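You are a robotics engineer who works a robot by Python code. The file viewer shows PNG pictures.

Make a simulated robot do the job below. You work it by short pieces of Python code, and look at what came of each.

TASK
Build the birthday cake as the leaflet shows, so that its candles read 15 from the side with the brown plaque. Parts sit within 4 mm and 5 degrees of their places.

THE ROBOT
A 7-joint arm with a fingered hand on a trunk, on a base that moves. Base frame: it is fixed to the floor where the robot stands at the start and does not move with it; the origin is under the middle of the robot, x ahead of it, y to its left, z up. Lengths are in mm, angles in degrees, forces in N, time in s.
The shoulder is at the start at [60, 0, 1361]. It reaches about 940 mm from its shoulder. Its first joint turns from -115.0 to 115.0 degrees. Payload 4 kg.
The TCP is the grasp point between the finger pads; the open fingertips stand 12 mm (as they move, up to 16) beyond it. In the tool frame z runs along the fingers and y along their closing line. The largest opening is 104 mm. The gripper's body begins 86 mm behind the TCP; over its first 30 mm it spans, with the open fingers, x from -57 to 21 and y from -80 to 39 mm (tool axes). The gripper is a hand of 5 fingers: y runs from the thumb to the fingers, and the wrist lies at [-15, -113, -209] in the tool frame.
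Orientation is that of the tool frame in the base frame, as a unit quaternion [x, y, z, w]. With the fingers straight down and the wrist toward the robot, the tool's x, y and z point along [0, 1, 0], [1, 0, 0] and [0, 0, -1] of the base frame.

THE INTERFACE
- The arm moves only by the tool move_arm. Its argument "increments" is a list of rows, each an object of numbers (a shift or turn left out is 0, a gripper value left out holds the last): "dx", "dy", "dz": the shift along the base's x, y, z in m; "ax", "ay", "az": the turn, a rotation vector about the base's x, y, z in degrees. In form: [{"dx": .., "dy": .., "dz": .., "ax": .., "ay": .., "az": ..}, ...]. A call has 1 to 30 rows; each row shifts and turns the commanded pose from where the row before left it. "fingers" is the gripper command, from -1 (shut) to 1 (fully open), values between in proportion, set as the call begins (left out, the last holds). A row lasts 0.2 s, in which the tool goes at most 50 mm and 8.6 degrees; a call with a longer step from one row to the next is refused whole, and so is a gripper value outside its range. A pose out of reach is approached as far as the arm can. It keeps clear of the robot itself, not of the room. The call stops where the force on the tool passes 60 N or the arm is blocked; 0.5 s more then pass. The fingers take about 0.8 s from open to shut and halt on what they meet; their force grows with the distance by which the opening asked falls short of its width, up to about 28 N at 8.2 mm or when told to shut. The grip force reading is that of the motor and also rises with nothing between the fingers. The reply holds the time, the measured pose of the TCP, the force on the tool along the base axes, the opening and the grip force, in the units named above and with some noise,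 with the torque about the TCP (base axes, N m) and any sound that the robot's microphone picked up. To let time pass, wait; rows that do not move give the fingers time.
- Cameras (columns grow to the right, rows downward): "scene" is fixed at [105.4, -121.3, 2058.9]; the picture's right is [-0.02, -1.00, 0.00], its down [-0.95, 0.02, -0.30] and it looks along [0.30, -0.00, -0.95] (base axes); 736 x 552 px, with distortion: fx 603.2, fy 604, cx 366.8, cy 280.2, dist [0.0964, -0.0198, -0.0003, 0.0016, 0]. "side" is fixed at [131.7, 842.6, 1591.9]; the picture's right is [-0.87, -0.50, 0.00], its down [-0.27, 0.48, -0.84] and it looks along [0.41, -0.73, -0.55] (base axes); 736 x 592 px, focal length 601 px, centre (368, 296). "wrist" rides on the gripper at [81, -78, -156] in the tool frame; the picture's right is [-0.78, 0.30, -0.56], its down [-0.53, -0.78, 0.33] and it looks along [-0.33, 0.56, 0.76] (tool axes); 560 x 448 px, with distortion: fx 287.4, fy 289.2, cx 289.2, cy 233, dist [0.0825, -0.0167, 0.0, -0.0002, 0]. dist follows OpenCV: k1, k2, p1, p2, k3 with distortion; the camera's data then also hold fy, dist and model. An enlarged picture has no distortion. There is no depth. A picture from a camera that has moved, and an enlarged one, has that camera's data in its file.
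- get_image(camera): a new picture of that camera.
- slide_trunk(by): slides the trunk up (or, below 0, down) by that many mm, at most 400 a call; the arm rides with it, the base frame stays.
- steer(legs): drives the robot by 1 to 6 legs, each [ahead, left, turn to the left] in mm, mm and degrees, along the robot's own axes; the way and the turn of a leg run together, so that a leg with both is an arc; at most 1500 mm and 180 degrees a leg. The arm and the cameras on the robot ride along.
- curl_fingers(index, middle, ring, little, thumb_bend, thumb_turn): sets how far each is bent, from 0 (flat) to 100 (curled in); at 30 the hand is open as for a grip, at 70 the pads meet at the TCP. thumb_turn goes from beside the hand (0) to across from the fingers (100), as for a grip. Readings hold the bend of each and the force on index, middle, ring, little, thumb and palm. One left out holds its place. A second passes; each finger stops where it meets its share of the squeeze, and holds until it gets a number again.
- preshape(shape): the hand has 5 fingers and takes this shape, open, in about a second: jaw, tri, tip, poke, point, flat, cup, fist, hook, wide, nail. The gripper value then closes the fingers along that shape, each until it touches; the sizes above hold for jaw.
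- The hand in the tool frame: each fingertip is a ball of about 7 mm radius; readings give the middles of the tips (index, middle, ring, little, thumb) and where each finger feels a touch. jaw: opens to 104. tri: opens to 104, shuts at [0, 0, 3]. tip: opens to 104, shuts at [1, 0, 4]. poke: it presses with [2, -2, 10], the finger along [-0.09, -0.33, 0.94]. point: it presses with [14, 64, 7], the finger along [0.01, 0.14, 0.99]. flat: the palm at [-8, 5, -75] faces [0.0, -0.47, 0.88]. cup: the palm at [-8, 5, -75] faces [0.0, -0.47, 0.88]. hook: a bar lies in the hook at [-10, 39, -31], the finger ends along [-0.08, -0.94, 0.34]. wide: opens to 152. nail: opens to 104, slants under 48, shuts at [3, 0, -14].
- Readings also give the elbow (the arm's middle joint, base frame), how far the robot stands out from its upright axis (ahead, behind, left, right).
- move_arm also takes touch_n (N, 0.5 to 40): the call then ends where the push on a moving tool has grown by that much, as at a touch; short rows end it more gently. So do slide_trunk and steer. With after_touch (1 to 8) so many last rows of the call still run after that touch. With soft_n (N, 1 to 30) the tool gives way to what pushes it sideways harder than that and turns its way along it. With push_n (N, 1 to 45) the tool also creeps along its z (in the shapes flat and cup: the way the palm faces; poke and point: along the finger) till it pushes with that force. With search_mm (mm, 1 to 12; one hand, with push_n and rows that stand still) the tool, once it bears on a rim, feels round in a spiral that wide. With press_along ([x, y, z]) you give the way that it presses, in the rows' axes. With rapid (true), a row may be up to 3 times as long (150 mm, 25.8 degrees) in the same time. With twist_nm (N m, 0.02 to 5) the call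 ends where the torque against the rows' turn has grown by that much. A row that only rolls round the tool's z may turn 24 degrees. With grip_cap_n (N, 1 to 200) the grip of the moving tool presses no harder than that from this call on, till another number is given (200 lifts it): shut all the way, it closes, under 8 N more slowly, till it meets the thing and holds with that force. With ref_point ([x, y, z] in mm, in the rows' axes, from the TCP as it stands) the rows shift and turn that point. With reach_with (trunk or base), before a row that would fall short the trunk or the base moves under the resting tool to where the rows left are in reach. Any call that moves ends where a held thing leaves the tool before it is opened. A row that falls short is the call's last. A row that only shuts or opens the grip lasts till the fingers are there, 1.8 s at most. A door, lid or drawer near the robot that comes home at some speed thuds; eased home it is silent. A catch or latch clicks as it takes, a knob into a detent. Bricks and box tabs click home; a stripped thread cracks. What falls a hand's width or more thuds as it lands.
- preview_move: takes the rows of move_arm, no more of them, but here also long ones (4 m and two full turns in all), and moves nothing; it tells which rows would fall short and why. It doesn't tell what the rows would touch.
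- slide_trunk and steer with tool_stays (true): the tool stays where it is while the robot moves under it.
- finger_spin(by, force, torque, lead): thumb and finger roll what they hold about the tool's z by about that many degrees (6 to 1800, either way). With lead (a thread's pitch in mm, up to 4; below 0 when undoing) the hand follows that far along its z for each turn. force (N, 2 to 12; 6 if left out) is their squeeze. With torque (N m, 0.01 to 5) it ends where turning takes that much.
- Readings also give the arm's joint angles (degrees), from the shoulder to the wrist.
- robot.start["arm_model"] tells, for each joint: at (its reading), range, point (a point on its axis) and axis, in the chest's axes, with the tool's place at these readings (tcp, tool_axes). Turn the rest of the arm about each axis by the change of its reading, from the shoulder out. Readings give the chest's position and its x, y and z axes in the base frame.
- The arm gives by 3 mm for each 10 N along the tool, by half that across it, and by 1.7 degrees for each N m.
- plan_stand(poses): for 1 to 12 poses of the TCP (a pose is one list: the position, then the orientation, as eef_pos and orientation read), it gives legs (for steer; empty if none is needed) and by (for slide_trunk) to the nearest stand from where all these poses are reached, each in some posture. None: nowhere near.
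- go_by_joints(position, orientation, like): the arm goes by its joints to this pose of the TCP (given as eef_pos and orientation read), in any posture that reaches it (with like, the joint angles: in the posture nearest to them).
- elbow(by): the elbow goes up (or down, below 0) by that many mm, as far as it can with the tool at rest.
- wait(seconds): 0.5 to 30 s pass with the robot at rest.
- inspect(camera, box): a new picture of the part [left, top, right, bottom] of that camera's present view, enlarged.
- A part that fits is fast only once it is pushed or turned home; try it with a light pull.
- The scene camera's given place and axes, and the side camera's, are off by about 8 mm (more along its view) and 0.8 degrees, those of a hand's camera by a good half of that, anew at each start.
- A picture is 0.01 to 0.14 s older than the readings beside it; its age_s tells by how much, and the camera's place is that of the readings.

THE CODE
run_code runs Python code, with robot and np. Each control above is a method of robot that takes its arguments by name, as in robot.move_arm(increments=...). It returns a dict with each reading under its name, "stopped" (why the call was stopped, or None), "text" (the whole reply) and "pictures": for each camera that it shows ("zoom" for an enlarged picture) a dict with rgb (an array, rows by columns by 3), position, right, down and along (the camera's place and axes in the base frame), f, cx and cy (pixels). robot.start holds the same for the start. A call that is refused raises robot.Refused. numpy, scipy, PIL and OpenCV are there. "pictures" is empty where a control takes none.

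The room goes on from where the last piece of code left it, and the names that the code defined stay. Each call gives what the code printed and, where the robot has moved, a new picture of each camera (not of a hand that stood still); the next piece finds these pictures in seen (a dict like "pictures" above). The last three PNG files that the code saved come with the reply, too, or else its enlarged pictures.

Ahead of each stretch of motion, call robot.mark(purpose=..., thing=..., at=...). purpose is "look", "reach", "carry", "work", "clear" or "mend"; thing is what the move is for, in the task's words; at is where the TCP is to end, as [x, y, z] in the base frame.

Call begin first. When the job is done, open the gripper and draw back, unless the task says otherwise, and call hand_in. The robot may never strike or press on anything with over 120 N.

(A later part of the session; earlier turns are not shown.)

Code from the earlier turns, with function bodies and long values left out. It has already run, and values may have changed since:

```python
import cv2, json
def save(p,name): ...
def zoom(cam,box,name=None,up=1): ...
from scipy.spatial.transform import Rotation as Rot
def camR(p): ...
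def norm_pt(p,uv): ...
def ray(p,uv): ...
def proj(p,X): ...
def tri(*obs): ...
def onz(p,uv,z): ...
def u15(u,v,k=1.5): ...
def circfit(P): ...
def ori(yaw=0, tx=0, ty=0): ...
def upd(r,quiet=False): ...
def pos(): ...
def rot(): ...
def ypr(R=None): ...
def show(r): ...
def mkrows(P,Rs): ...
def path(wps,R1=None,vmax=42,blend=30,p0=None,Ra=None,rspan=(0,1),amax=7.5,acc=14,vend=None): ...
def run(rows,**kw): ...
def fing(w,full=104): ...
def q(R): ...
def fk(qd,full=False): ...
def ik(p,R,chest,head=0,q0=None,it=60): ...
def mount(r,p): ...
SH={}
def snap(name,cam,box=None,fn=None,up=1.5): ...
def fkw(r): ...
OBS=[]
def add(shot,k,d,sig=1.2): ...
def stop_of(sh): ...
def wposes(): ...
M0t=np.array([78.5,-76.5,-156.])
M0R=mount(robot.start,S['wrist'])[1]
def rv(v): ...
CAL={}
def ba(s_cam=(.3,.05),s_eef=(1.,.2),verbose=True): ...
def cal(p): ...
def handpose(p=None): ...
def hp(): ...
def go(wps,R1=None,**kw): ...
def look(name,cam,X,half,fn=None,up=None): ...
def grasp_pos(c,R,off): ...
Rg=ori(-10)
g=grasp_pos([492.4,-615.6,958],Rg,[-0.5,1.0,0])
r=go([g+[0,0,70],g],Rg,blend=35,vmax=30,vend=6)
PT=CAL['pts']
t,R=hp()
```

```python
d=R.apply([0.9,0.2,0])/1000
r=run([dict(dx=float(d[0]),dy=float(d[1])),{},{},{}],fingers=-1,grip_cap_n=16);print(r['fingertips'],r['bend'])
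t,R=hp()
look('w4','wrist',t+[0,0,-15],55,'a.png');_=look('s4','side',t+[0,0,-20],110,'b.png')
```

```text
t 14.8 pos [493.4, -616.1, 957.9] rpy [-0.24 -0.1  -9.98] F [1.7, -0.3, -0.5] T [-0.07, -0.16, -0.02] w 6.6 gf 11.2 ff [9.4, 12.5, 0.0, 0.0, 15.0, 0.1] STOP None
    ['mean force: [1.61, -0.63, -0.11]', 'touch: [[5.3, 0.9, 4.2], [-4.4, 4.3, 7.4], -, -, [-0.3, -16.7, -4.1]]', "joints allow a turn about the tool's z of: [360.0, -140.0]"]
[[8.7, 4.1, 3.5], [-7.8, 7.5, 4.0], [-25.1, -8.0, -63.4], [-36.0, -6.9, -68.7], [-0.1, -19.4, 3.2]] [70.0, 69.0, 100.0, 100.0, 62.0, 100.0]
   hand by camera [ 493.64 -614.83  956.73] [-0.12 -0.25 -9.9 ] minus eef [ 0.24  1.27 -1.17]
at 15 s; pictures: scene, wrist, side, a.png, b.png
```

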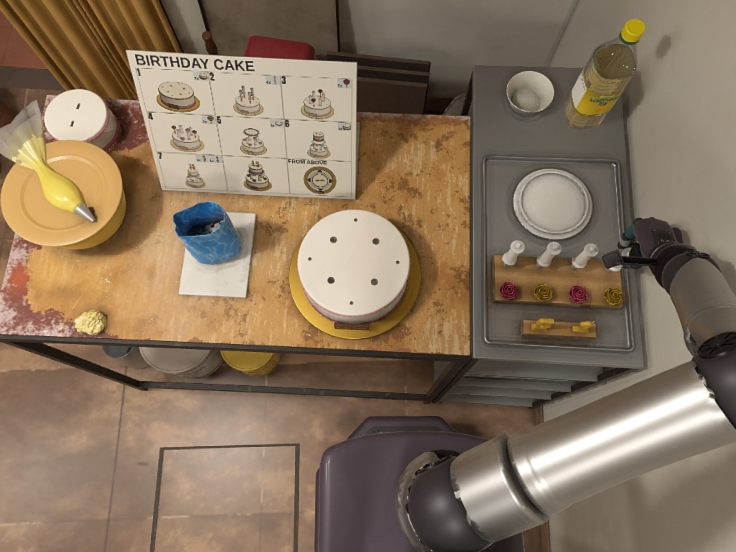

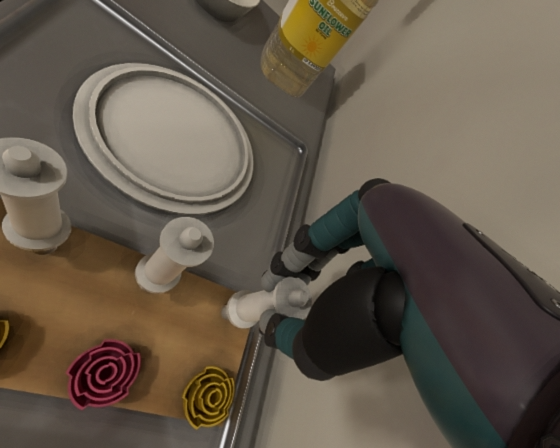

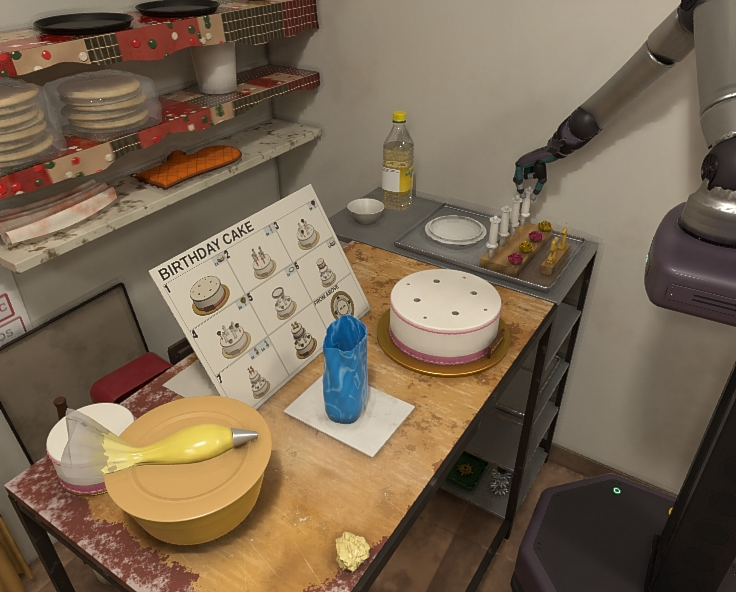

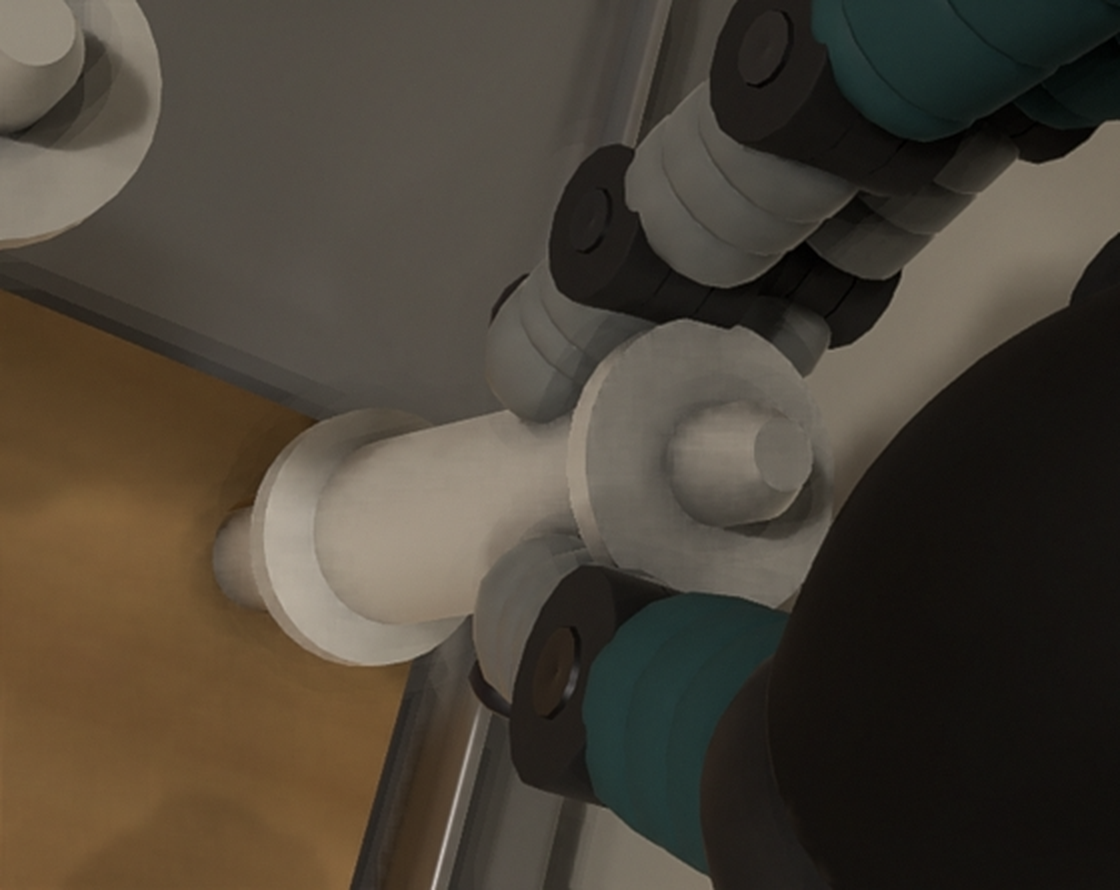

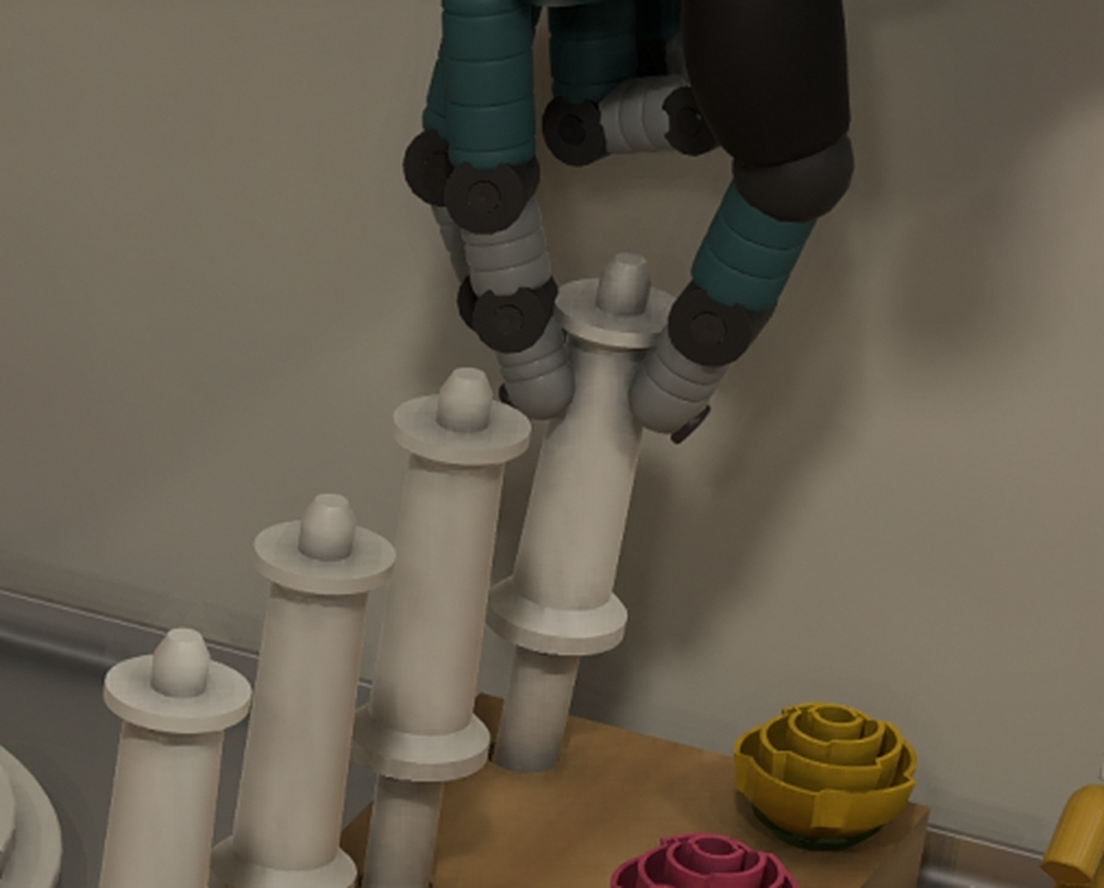

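```python
def T2(*a):
    """triangulate from (shot,u,v) in the saved, upscaled pictures"""
    return tri(*[(cal(SH[s]),u15(u,v,2 if SH[s]['cam']=='wrist' else 1.5)) for s,u,v in a])
def Z1(s,u,v,z): return onz(cal(SH[s]),u15(u,v,2 if SH[s]['cam']=='wrist' else 1.5),z)
pt,e=T2(('w4',780,455),('s4',629,259));print(pt,e,pt-PT['pt4'])
pf,e=T2(('w4',708,463),('s4',615,306));print(pf,e,pf-PT['pf4'],R.inv().apply(pf-t))
print(Z1('w4',780,455,PT['pt4'][2])-PT['pt4'])
```

```text
[ 486.33 -614.33  979.84] [0.22 0.22] [-6.11  1.2   0.87]
[ 487.43 -614.04  969.71] [0.08 0.08] [-5.19  1.86  1.02] [ -0.31  -6.19 -13.01]
[-5.54  0.59  0.  ]
at 15 s; pictures: none, as the robot has not moved
```

```python
robot.mark(purpose='carry',thing='pillar',at=[543,-61,998])
t,R=handpose()
a0=t+[5.8,-1.2,0]
rows=[dict(dx=.003,dy=-.0006),dict(dx=.0028,dy=-.0006)]+path([a0+[0,0,70],(560,-520,1095),(555,-200,1095),PT['FL']+[4,-1,135]],ori(-10),p0=a0,Ra=R,blend=[35,70,90],acc=9,vend=10)
print(len(rows))
r=run(rows);print(r['fingertips'],r['joint angles'])
t,R=hp()
look('w5','wrist',t+[0,0,-55],95,'a.png');_=look('s5','side',t+[0,0,-55],130,'b.png');_=look('z5','scene',t+[0,0,-90],130,'c.png')
```

```text
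22
t 19.8 pos [540.9, -60.7, 1073.3] rpy [-0.18  0.15 -9.98] F [0.1, 0.2, 0.0] T [0.0, 0.02, 0.0] w 7.7 gf 11.2 ff [5.6, 8.0, 0.0, 0.1, 10.9, 0.0] STOP None
    ['touch: [[5.7, 0.9, 2.9], [-6.3, 2.3, 4.1], -, -, [0.1, -15.4, 0.7]]', "joints allow a turn about the tool's z of: [160.0, -230.0]"]
[[8.7, 4.1, 3.5], [-8.7, 6.9, 3.9], [-25.5, -4.8, -66.3], [-37.2, -6.0, -71.3], [1.2, -18.2, 3.7]] [-65.2, 41.4, -51.4, 108.9, 35.9, 13.8, 7.6]
   hand by camera [ 541.67  -60.09 1071.79] [ -0.16   0.05 -10.06] minus eef [ 0.77  0.61 -1.51]
at 20 s; pictures: scene, wrist, side, a.png, b.png, c.png
```

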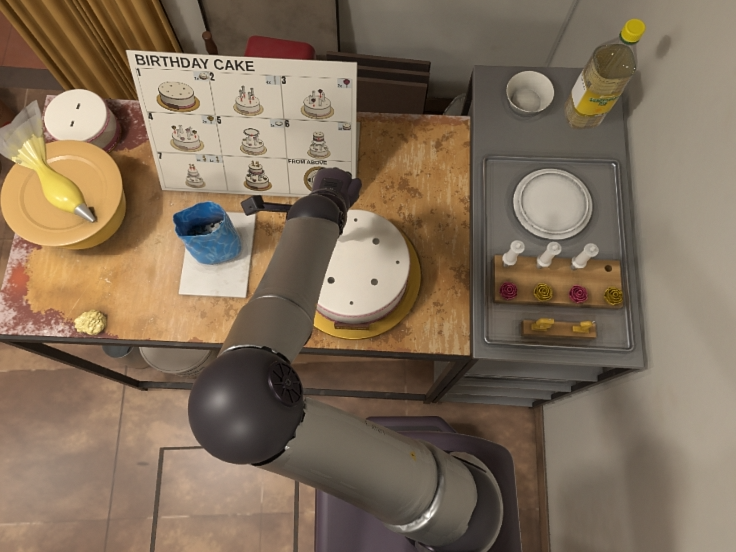

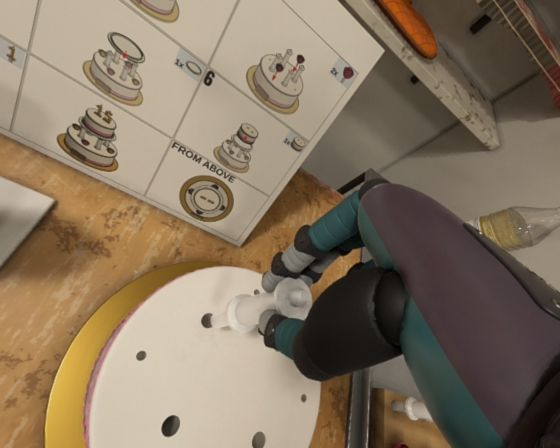

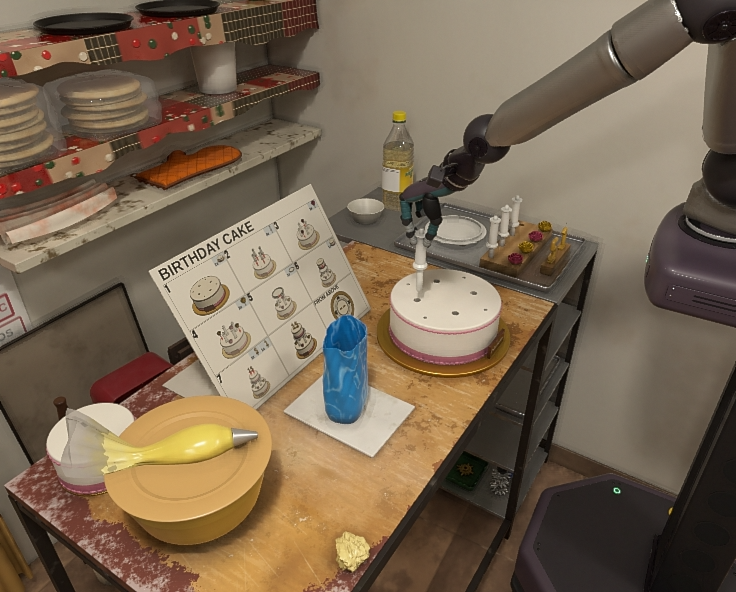

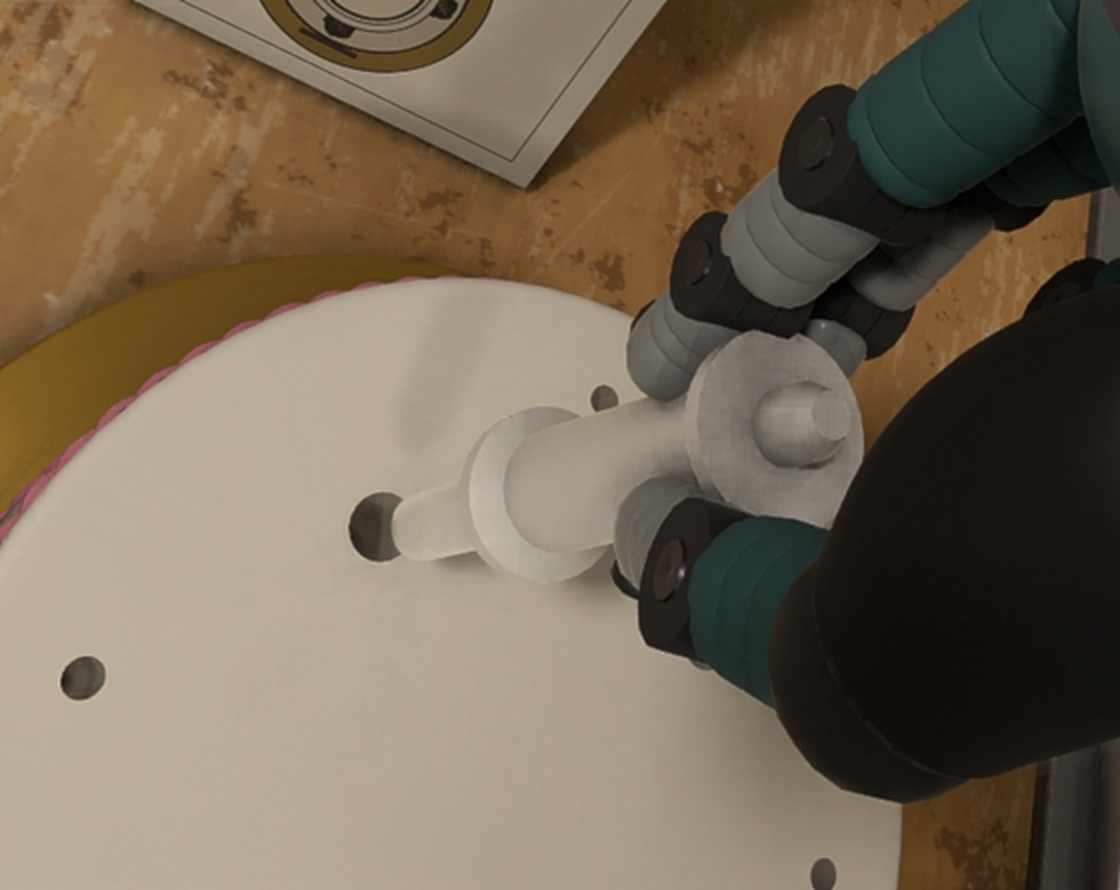

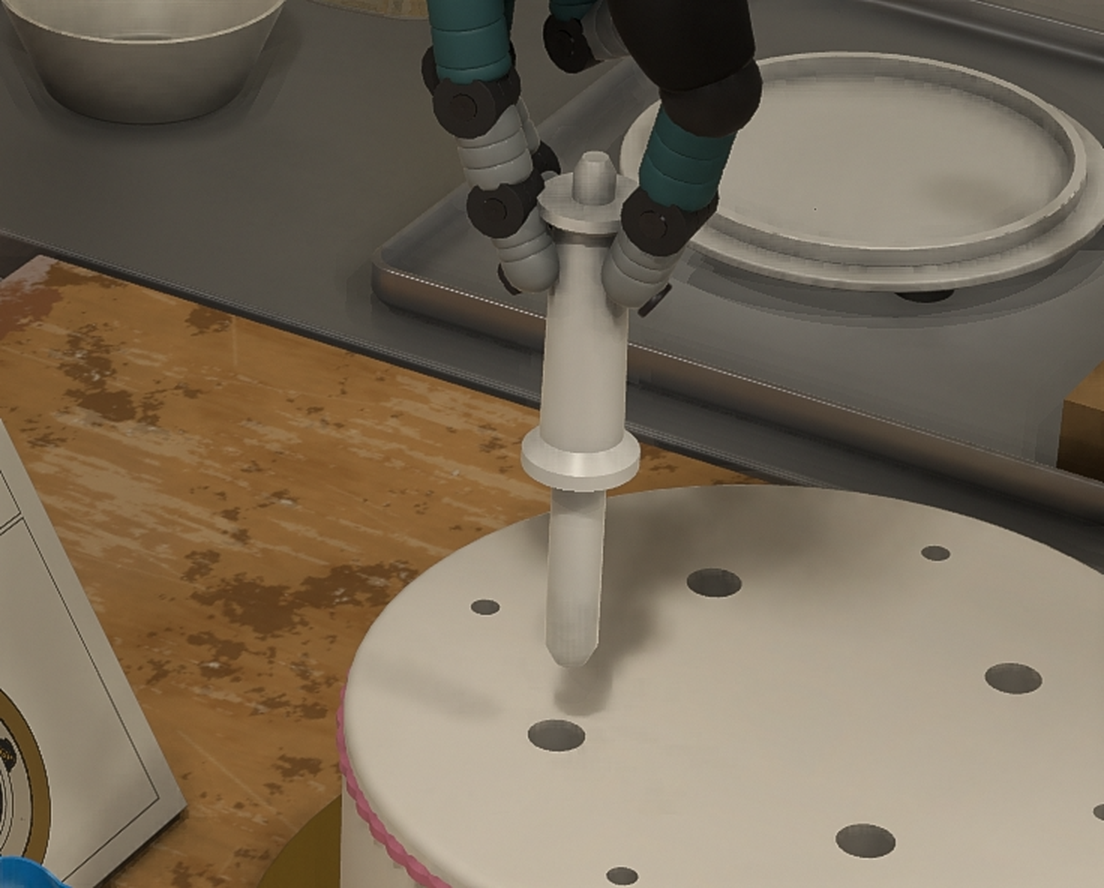

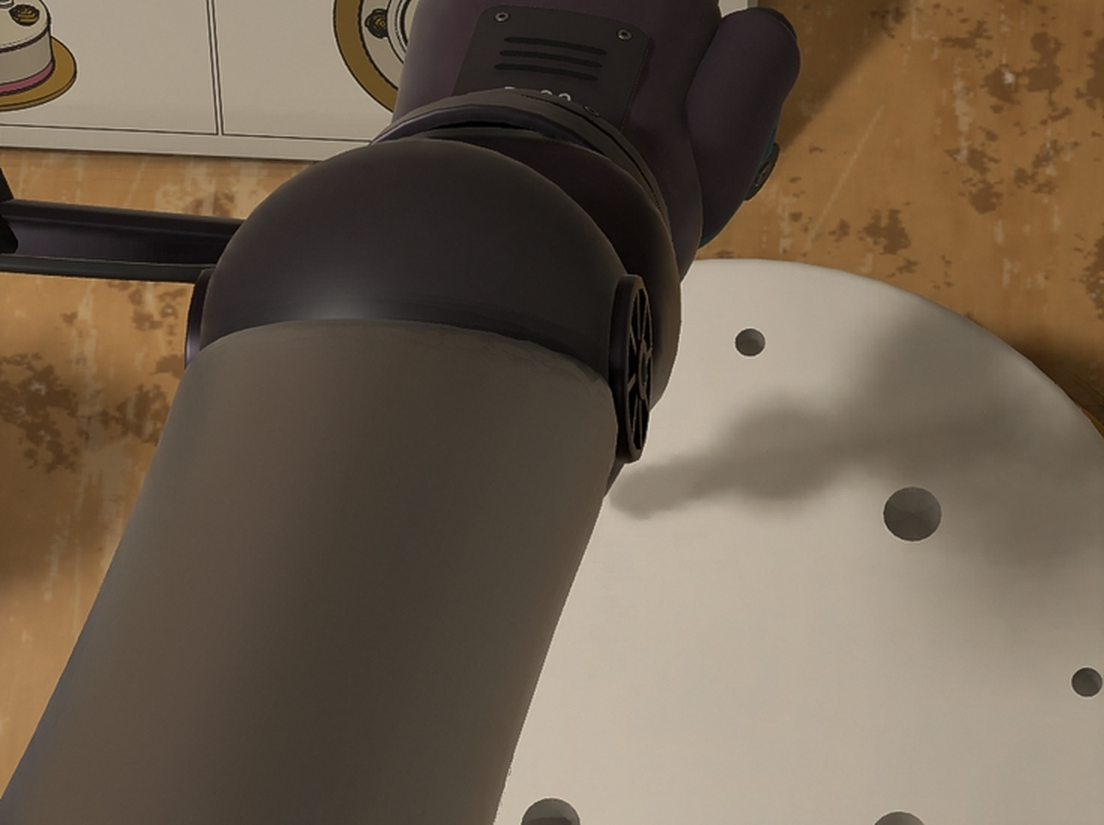

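```python
def blob(p,X,rad,thr=None):
    """centre of a dark hole near the point X, in the picture's own pixels"""
    pc=cal(p);uv=proj(pc,X);d=(np.array(X)-pc['position'])@pc['along'];h=int(rad*pc['f']/d*1.9+4)
    u,v=int(uv[0]),int(uv[1]);H,W=p['rgb'].shape[:2]
    if u-h<0 or v-h<0 or u+h>=W or v+h>=H: return None
    g=p['rgb'][v-h:v+h+1,u-h:u+h+1].astype(float).mean(2);k=4
    g=cv2.resize(g,None,fx=k,fy=k,interpolation=cv2.INTER_CUBIC)
    bg=np.percentile(g,75);m=(g<bg*(thr or .8)).astype(np.uint8)
    cs,_=cv2.findContours(m,cv2.RETR_EXTERNAL,cv2.CHAIN_APPROX_NONE)
    if not cs: return None
    c=max(cs,key=cv2.contourArea)
    if len(c)<10: return None
    (x,y),(a,b),_=cv2.fitEllipse(c)
    if abs(cv2.contourArea(c)/(np.pi*a*b/4)-1)>.03 or abs(max(a,b)/k/2/(rad*pc['f']/d)-1)>.35: return None
    return np.array([(x+.5)/k-.5+u-h,(y+.5)/k-.5+v-h])
HOLES=dict(FL=7,FR=7,NL=7,NR=7,F=3.75,L=3.75,R=3.75,N=3.75)
def holes_in(sh,addobs=False,only=None):
    o={}
    for n,rad in HOLES.items():
        if only and n not in only: continue
        b=blob(SH[sh],PT[n],rad)
        if b is not None:
            o[n]=onz(cal(SH[sh]),b,PT[n][2])-PT[n]
            if addobs: OBS.append((sh,n,b,.6))
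    print(sh,{n:v[:2].round(1).tolist() for n,v in o.items()});return o
snap('w5_b','wrist',[110,290,330,448])
holes_in('w5',True,['L','R']);holes_in('w5_b',True,['L','NL','NR','R']);holes_in('s5',True);holes_in('z5',True,['F','FR','R'])
add('w5',2,dict(FL=(380,527),F=(604,399)),1.)
ba();PT=CAL['pts']
holes_in('w5_b');holes_in('s5')
for n,a_,b_ in [('peg',(831,414),(595,156)),('base',(545,494),(580,456)),('tip',(407,530),(571,660))]:
    print(n,*T2(('w5',*a_),('s5',*b_)))
print(PT['FL']);hp()
```

```text
w5 {'L': [-0.1, 0.7]}
w5_b {'NL': [-0.2, 0.8], 'NR': [0.0, 0.7], 'L': [-0.2, 0.7], 'R': [0.1, 0.7]}
s5 {'NR': [-0.0, -0.0], 'F': [0.1, -0.1], 'R': [-0.0, 0.0]}
z5 {'F': [-0.0, -0.1]}
cost 54.2 img rms 0.57 prior ss 24.2
[[-2.73  0.47 -8.34  0.01  0.08  0.15]
 [-2.23  4.43  8.01  0.19 -0.15 -0.01]
 [ 1.17 -3.72  4.34 -0.19 -0.28  0.23]
 [-0.42  5.52  1.84 -0.19 -0.24  0.29]]
0.0 jit [ 0.06  0.1   0.09  0.02 -0.03  0.  ] hand-eef [-0.65 -0.2   0.06] [0.02 0.01 0.07]
4.7 jit [-0.29  0.17 -0.21  0.05  0.04 -0.02] hand-eef [1.19 0.27 0.82] [-0.06  0.12 -0.1 ]
9.3 jit [-0.04 -0.34 -0.02 -0.06  0.02  0.02] hand-eef [-0.29 -0.14  0.04] [0.06 0.   0.04]
11.5 jit [ 0.3   0.14  0.05  0.01 -0.02  0.01] hand-eef [-0.8 -0.4  0.2] [ 0.01 -0.01  0.08]
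19.8 jit [-0.01 -0.1   0.08 -0.01  0.   -0.01] hand-eef [ 0.59  0.34 -1.14] [-0.02 -0.08 -0.08]
[('z_rack', 'pt3', np.float64(2.0)), ('w_rack', 'ro4', np.float64(2.0)), ('w_rack', 'ro3', np.float64(2.0)), ('w1_rack', 'pt1', np.float64(1.9)), ('s_rack', 'ro2', np.float64(1.8)), ('w_rack', 'ro2', np.float64(1.8)), ('w1_rack', 'pt2', np.float64(1.7)), ('w3_b', 'pf3', np.float64(1.6))]
w5_b {'NL': [-0.0, 0.2], 'NR': [0.1, 0.2], 'L': [-0.0, 0.1], 'R': [0.1, 0.2]}
s5 {'NR': [-0.0, -0.0], 'F': [0.0, -0.1], 'R': [-0.0, 0.0]}
peg [ 535.74  -60.78 1094.84] [0.04 0.04]
base [ 535.56  -60.61 1015.64] [0.08 0.08]
tip [534.16 -57.72 960.12] [0.14 0.14]
[538.12 -60.31 935.29]
   hand by camera [ 541.52  -60.22 1072.06] [ -0.17   0.07 -10.04] minus eef [ 0.62  0.48 -1.24]
at 20 s; pictures: 095_zoom.png
```

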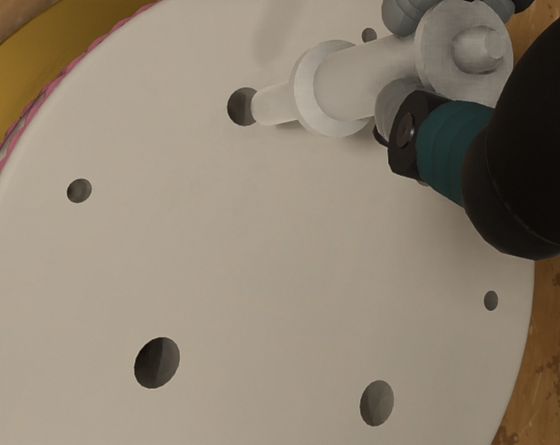

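```python
robot.mark(purpose='work',thing='pillar',at=[544,-60,994])
rows=[dict(dx=.0013,dy=.0001,dz=-.005)]*2+[dict(dz=-.005)]*15
r=run(rows,touch_n=9);print(r['fingertips'])
t,R=hp()
look('w6','wrist',t+[0,0,-35],75,'a.png');_=look('s6','side',t+[0,0,-30],110,'b.png')
```

```text
t 24.1 pos [544.0, -60.2, 992.3] rpy [-0.26  0.22 -9.98] F [0.2, 0.3, 0.3] T [-0.03, -0.03, -0.02] w 7.0 gf 15.7 ff [9.5, 13.0, 0.0, 0.1, 15.0, 0.0] STOP stopped in row 17: the force on the tool changed by as much as was asked; the commanded pose now lies on the row's line, as far along as the tool got
    ['touch: [[4.0, 1.8, 2.2], [-7.3, 2.6, 4.7], -, -, [-1.4, -15.0, 1.6]]', "joints allow a turn about the tool's z of: [170.0, -230.0]", "stopped in row 17: the force on the tool changed by as much as was asked; the commanded pose now lies on the row's line, as far along as the tool got"]
[[8.0, 2.9, 4.3], [-8.4, 6.5, 2.8], [-25.5, -4.8, -66.3], [-37.2, -6.0, -71.3], [-0.3, -18.5, 3.1]]
   hand by camera [545.4  -59.21 992.44] [ -0.31   0.15 -10.  ] minus eef [1.4  0.99 0.14]
at 24 s; pictures: scene, wrist, side, a.png, b.png
```

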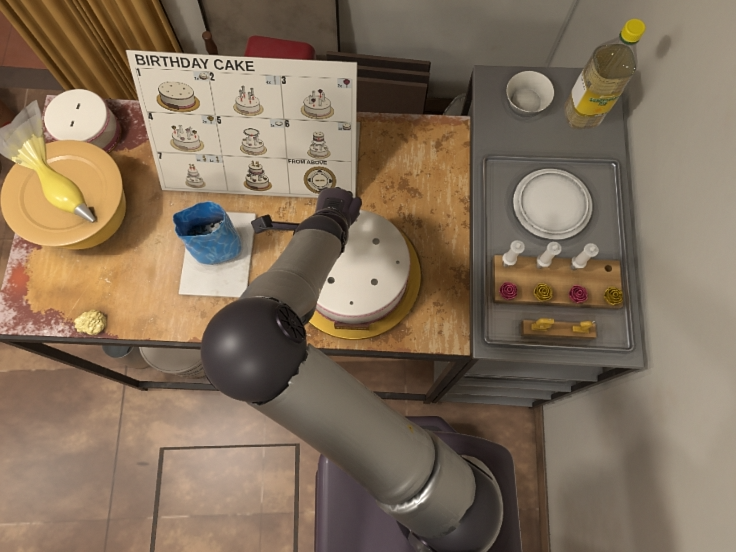

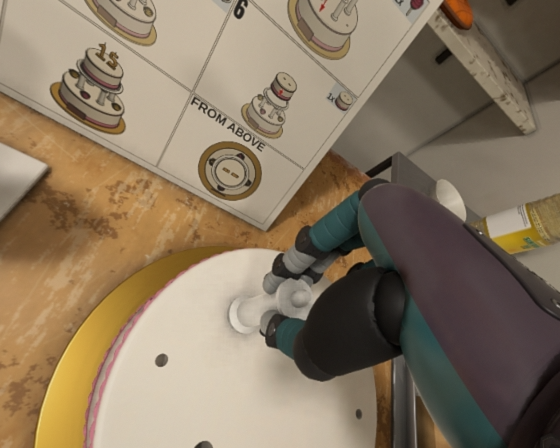

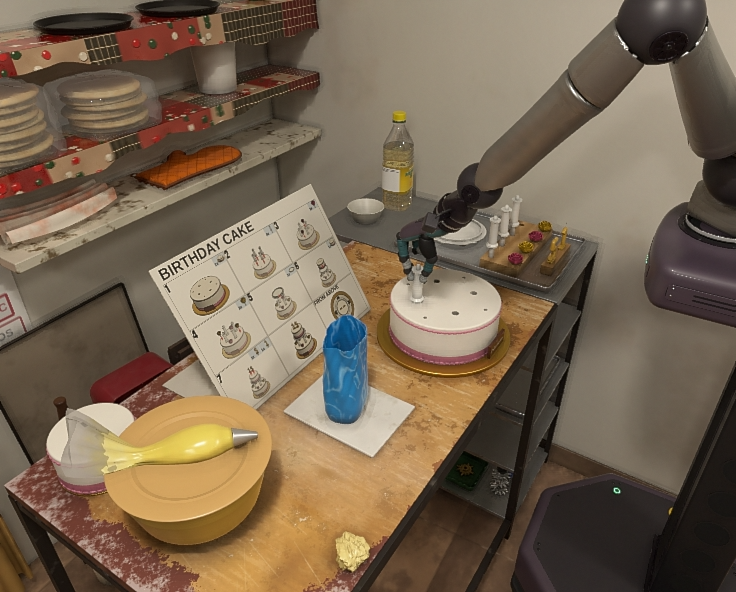

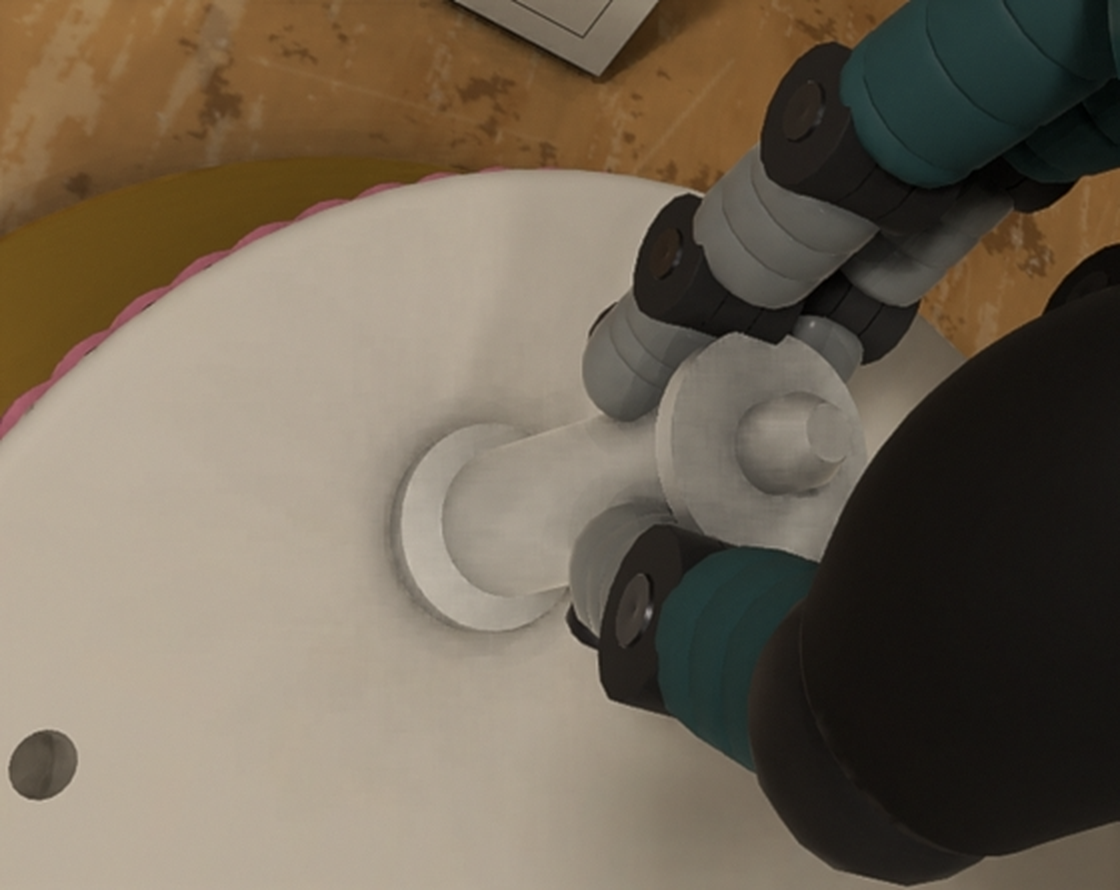

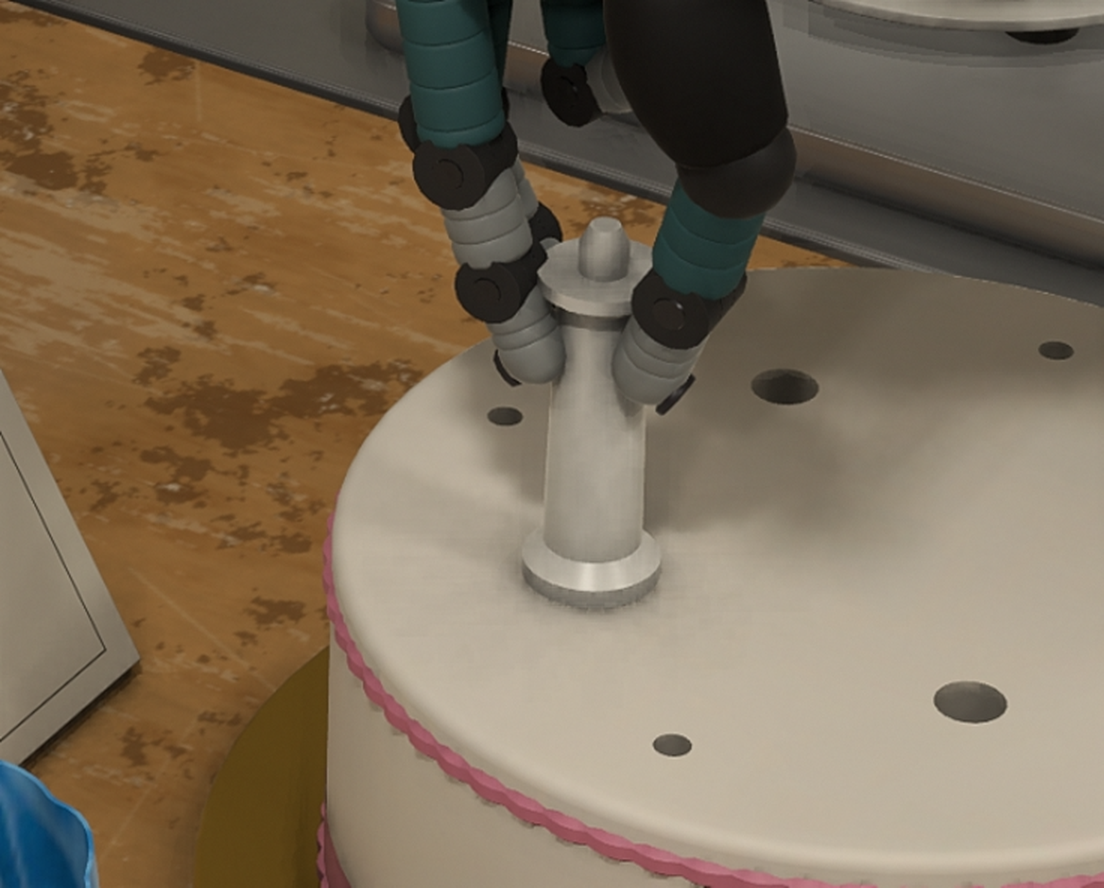

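```python
print(T2(('w6',826,432),('s6',605,224)),T2(('w6',490,527),('s6',592,565)),PT['FL'])
holes_in('s6');holes_in('w6')
look('s6b','side',PT['FL']+[0,0,5],35,'a.png')
_=look('w6b','wrist',[640,-125,860],70,'b.png')
```

```text
(array([ 538.69,  -59.61, 1017.04]), array([0.06, 0.06])) (array([538.62, -61.11, 936.72]), array([0.12, 0.12])) [538.12 -60.31 935.29]
s6 {'NL': [0.0, -0.1], 'F': [0.0, -0.2], 'L': [0.1, -0.1], 'R': [-0.1, -0.0]}
w6 {}
at 24 s; pictures: a.png, b.png
```

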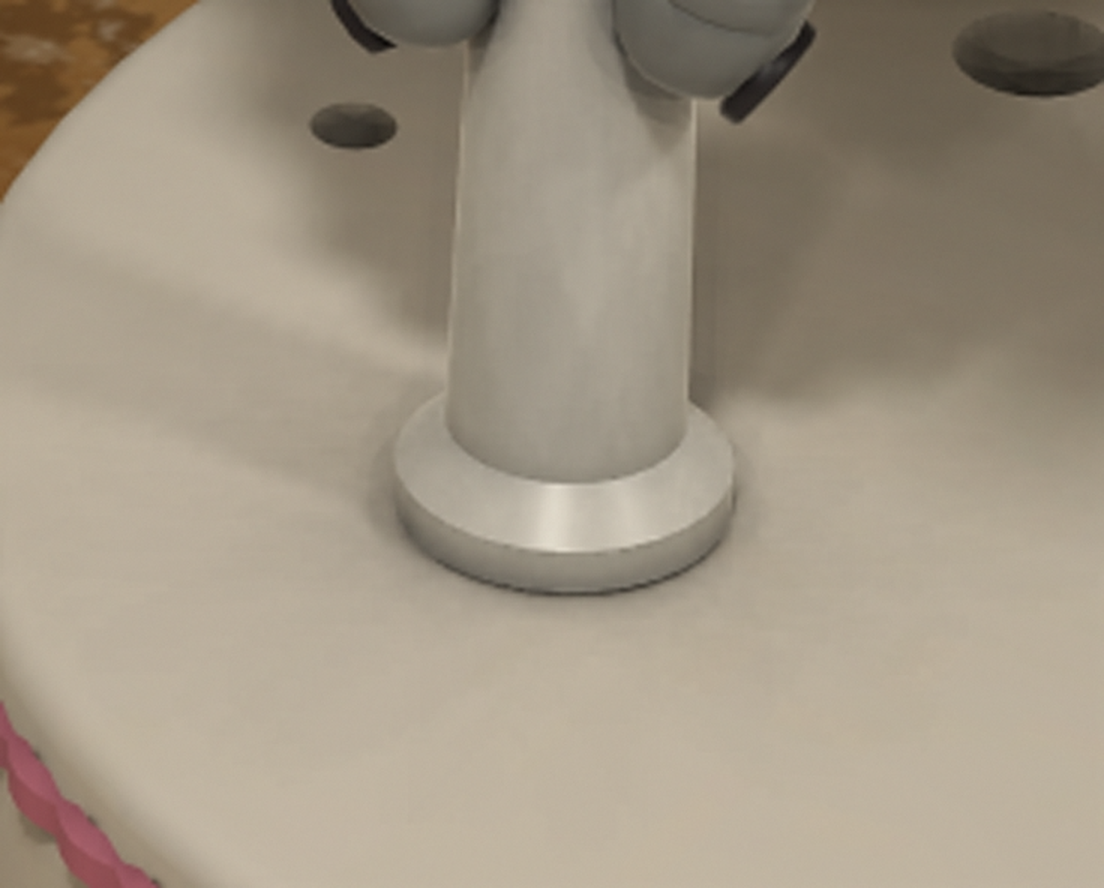

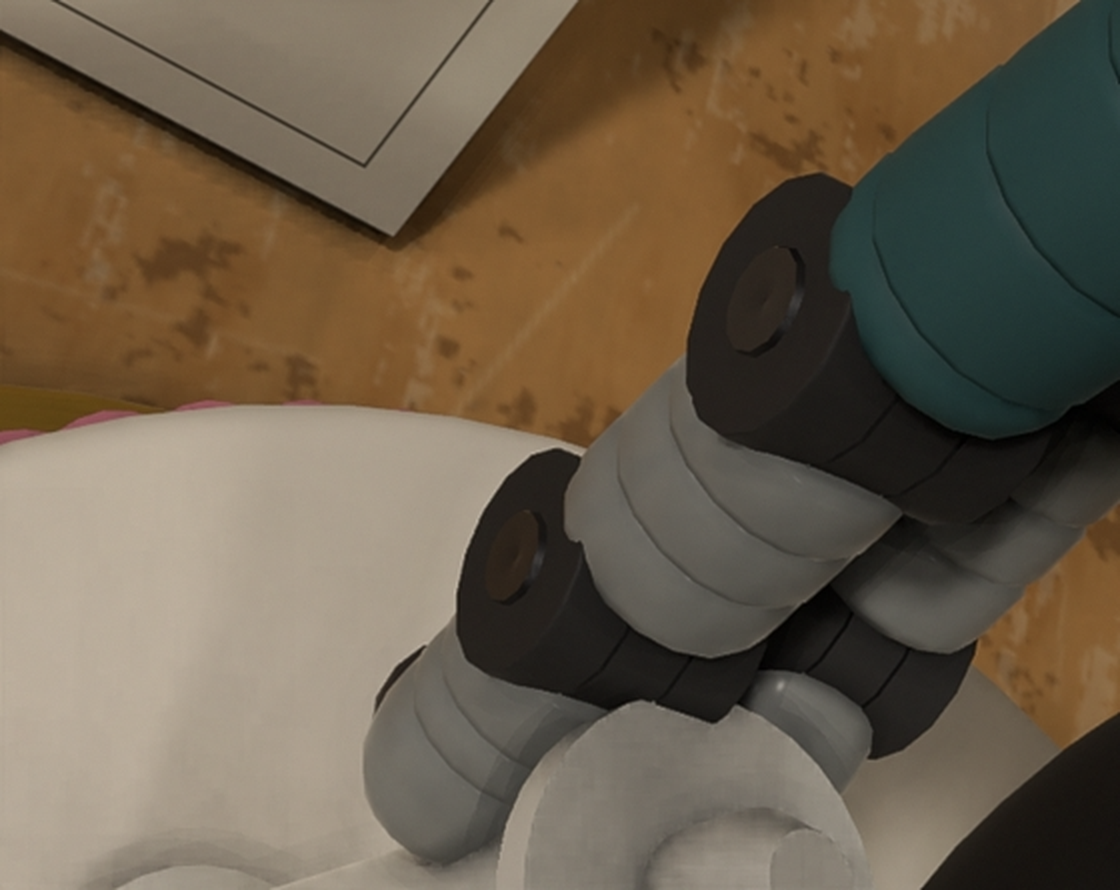

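```python
print(Z1('s6b',563,594,PT['FL'][2])-PT['FL'],np.linalg.norm((Z1('s6b',563,594,PT['FL'][2])-PT['FL'])))
robot.mark(purpose='work',thing='pillar',at=[544,-60,990])
r=run([dict(dz=-.002)]*2+[{}]*2);print(r['fingertips'])
look('s7','side',PT['FL']+[0,0,5],35,'a.png')
r=run([dict(dz=.002)]*3+[{}]*2);print(r['fingertips'])
_=look('s7b','side',PT['FL']+[0,0,5],35,'b.png')
```

```text
[-5.52 11.61  0.  ] 12.851984038396942
t 25.4 pos [544.8, -60.0, 991.8] rpy [-0.09  0.07 -9.98] F [-1.2, 2.0, 8.5] T [0.02, 0.08, 0.01] w 6.0 gf 16.1 ff [8.0, 13.2, 0.0, 0.1, 17.6, 0.1] STOP None
    ['mean force: [-0.5, 0.71, 8.1]', 'touch: [[3.9, -0.1, 3.6], [-5.8, 2.0, 4.4], -, -, [-0.9, -15.8, 0.8]]', "joints allow a turn about the tool's z of: [170.0, -230.0]"]
[[8.1, 1.7, 3.6], [-6.9, 6.4, 2.7], [-25.5, -4.8, -66.3], [-36.7, -5.3, -71.7], [0.0, -19.8, 3.2]]
t 27.4 pos [543.7, -61.7, 993.1] rpy [-0.18  0.15 -9.98] F [0.2, 2.7, -0.3] T [0.02, -0.01, 0.01] w 7.6 gf 13.7 ff [5.8, 8.3, 0.0, 0.1, 11.9, 0.1] STOP None
    ['mean force: [-0.07, 0.61, -0.57]', 'touch: [[4.4, 0.2, 2.8], [-9.3, 2.7, 4.5], -, -, [-2.0, -14.7, 2.0]]', "joints allow a turn about the tool's z of: [170.0, -230.0]"]
[[7.3, 2.6, 3.9], [-11.3, 5.8, 4.4], [-25.5, -4.8, -66.3], [-36.7, -5.3, -71.7], [-0.5, -19.3, 1.7]]
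at 27 s; pictures: scene, wrist, side, a.png, b.png
```

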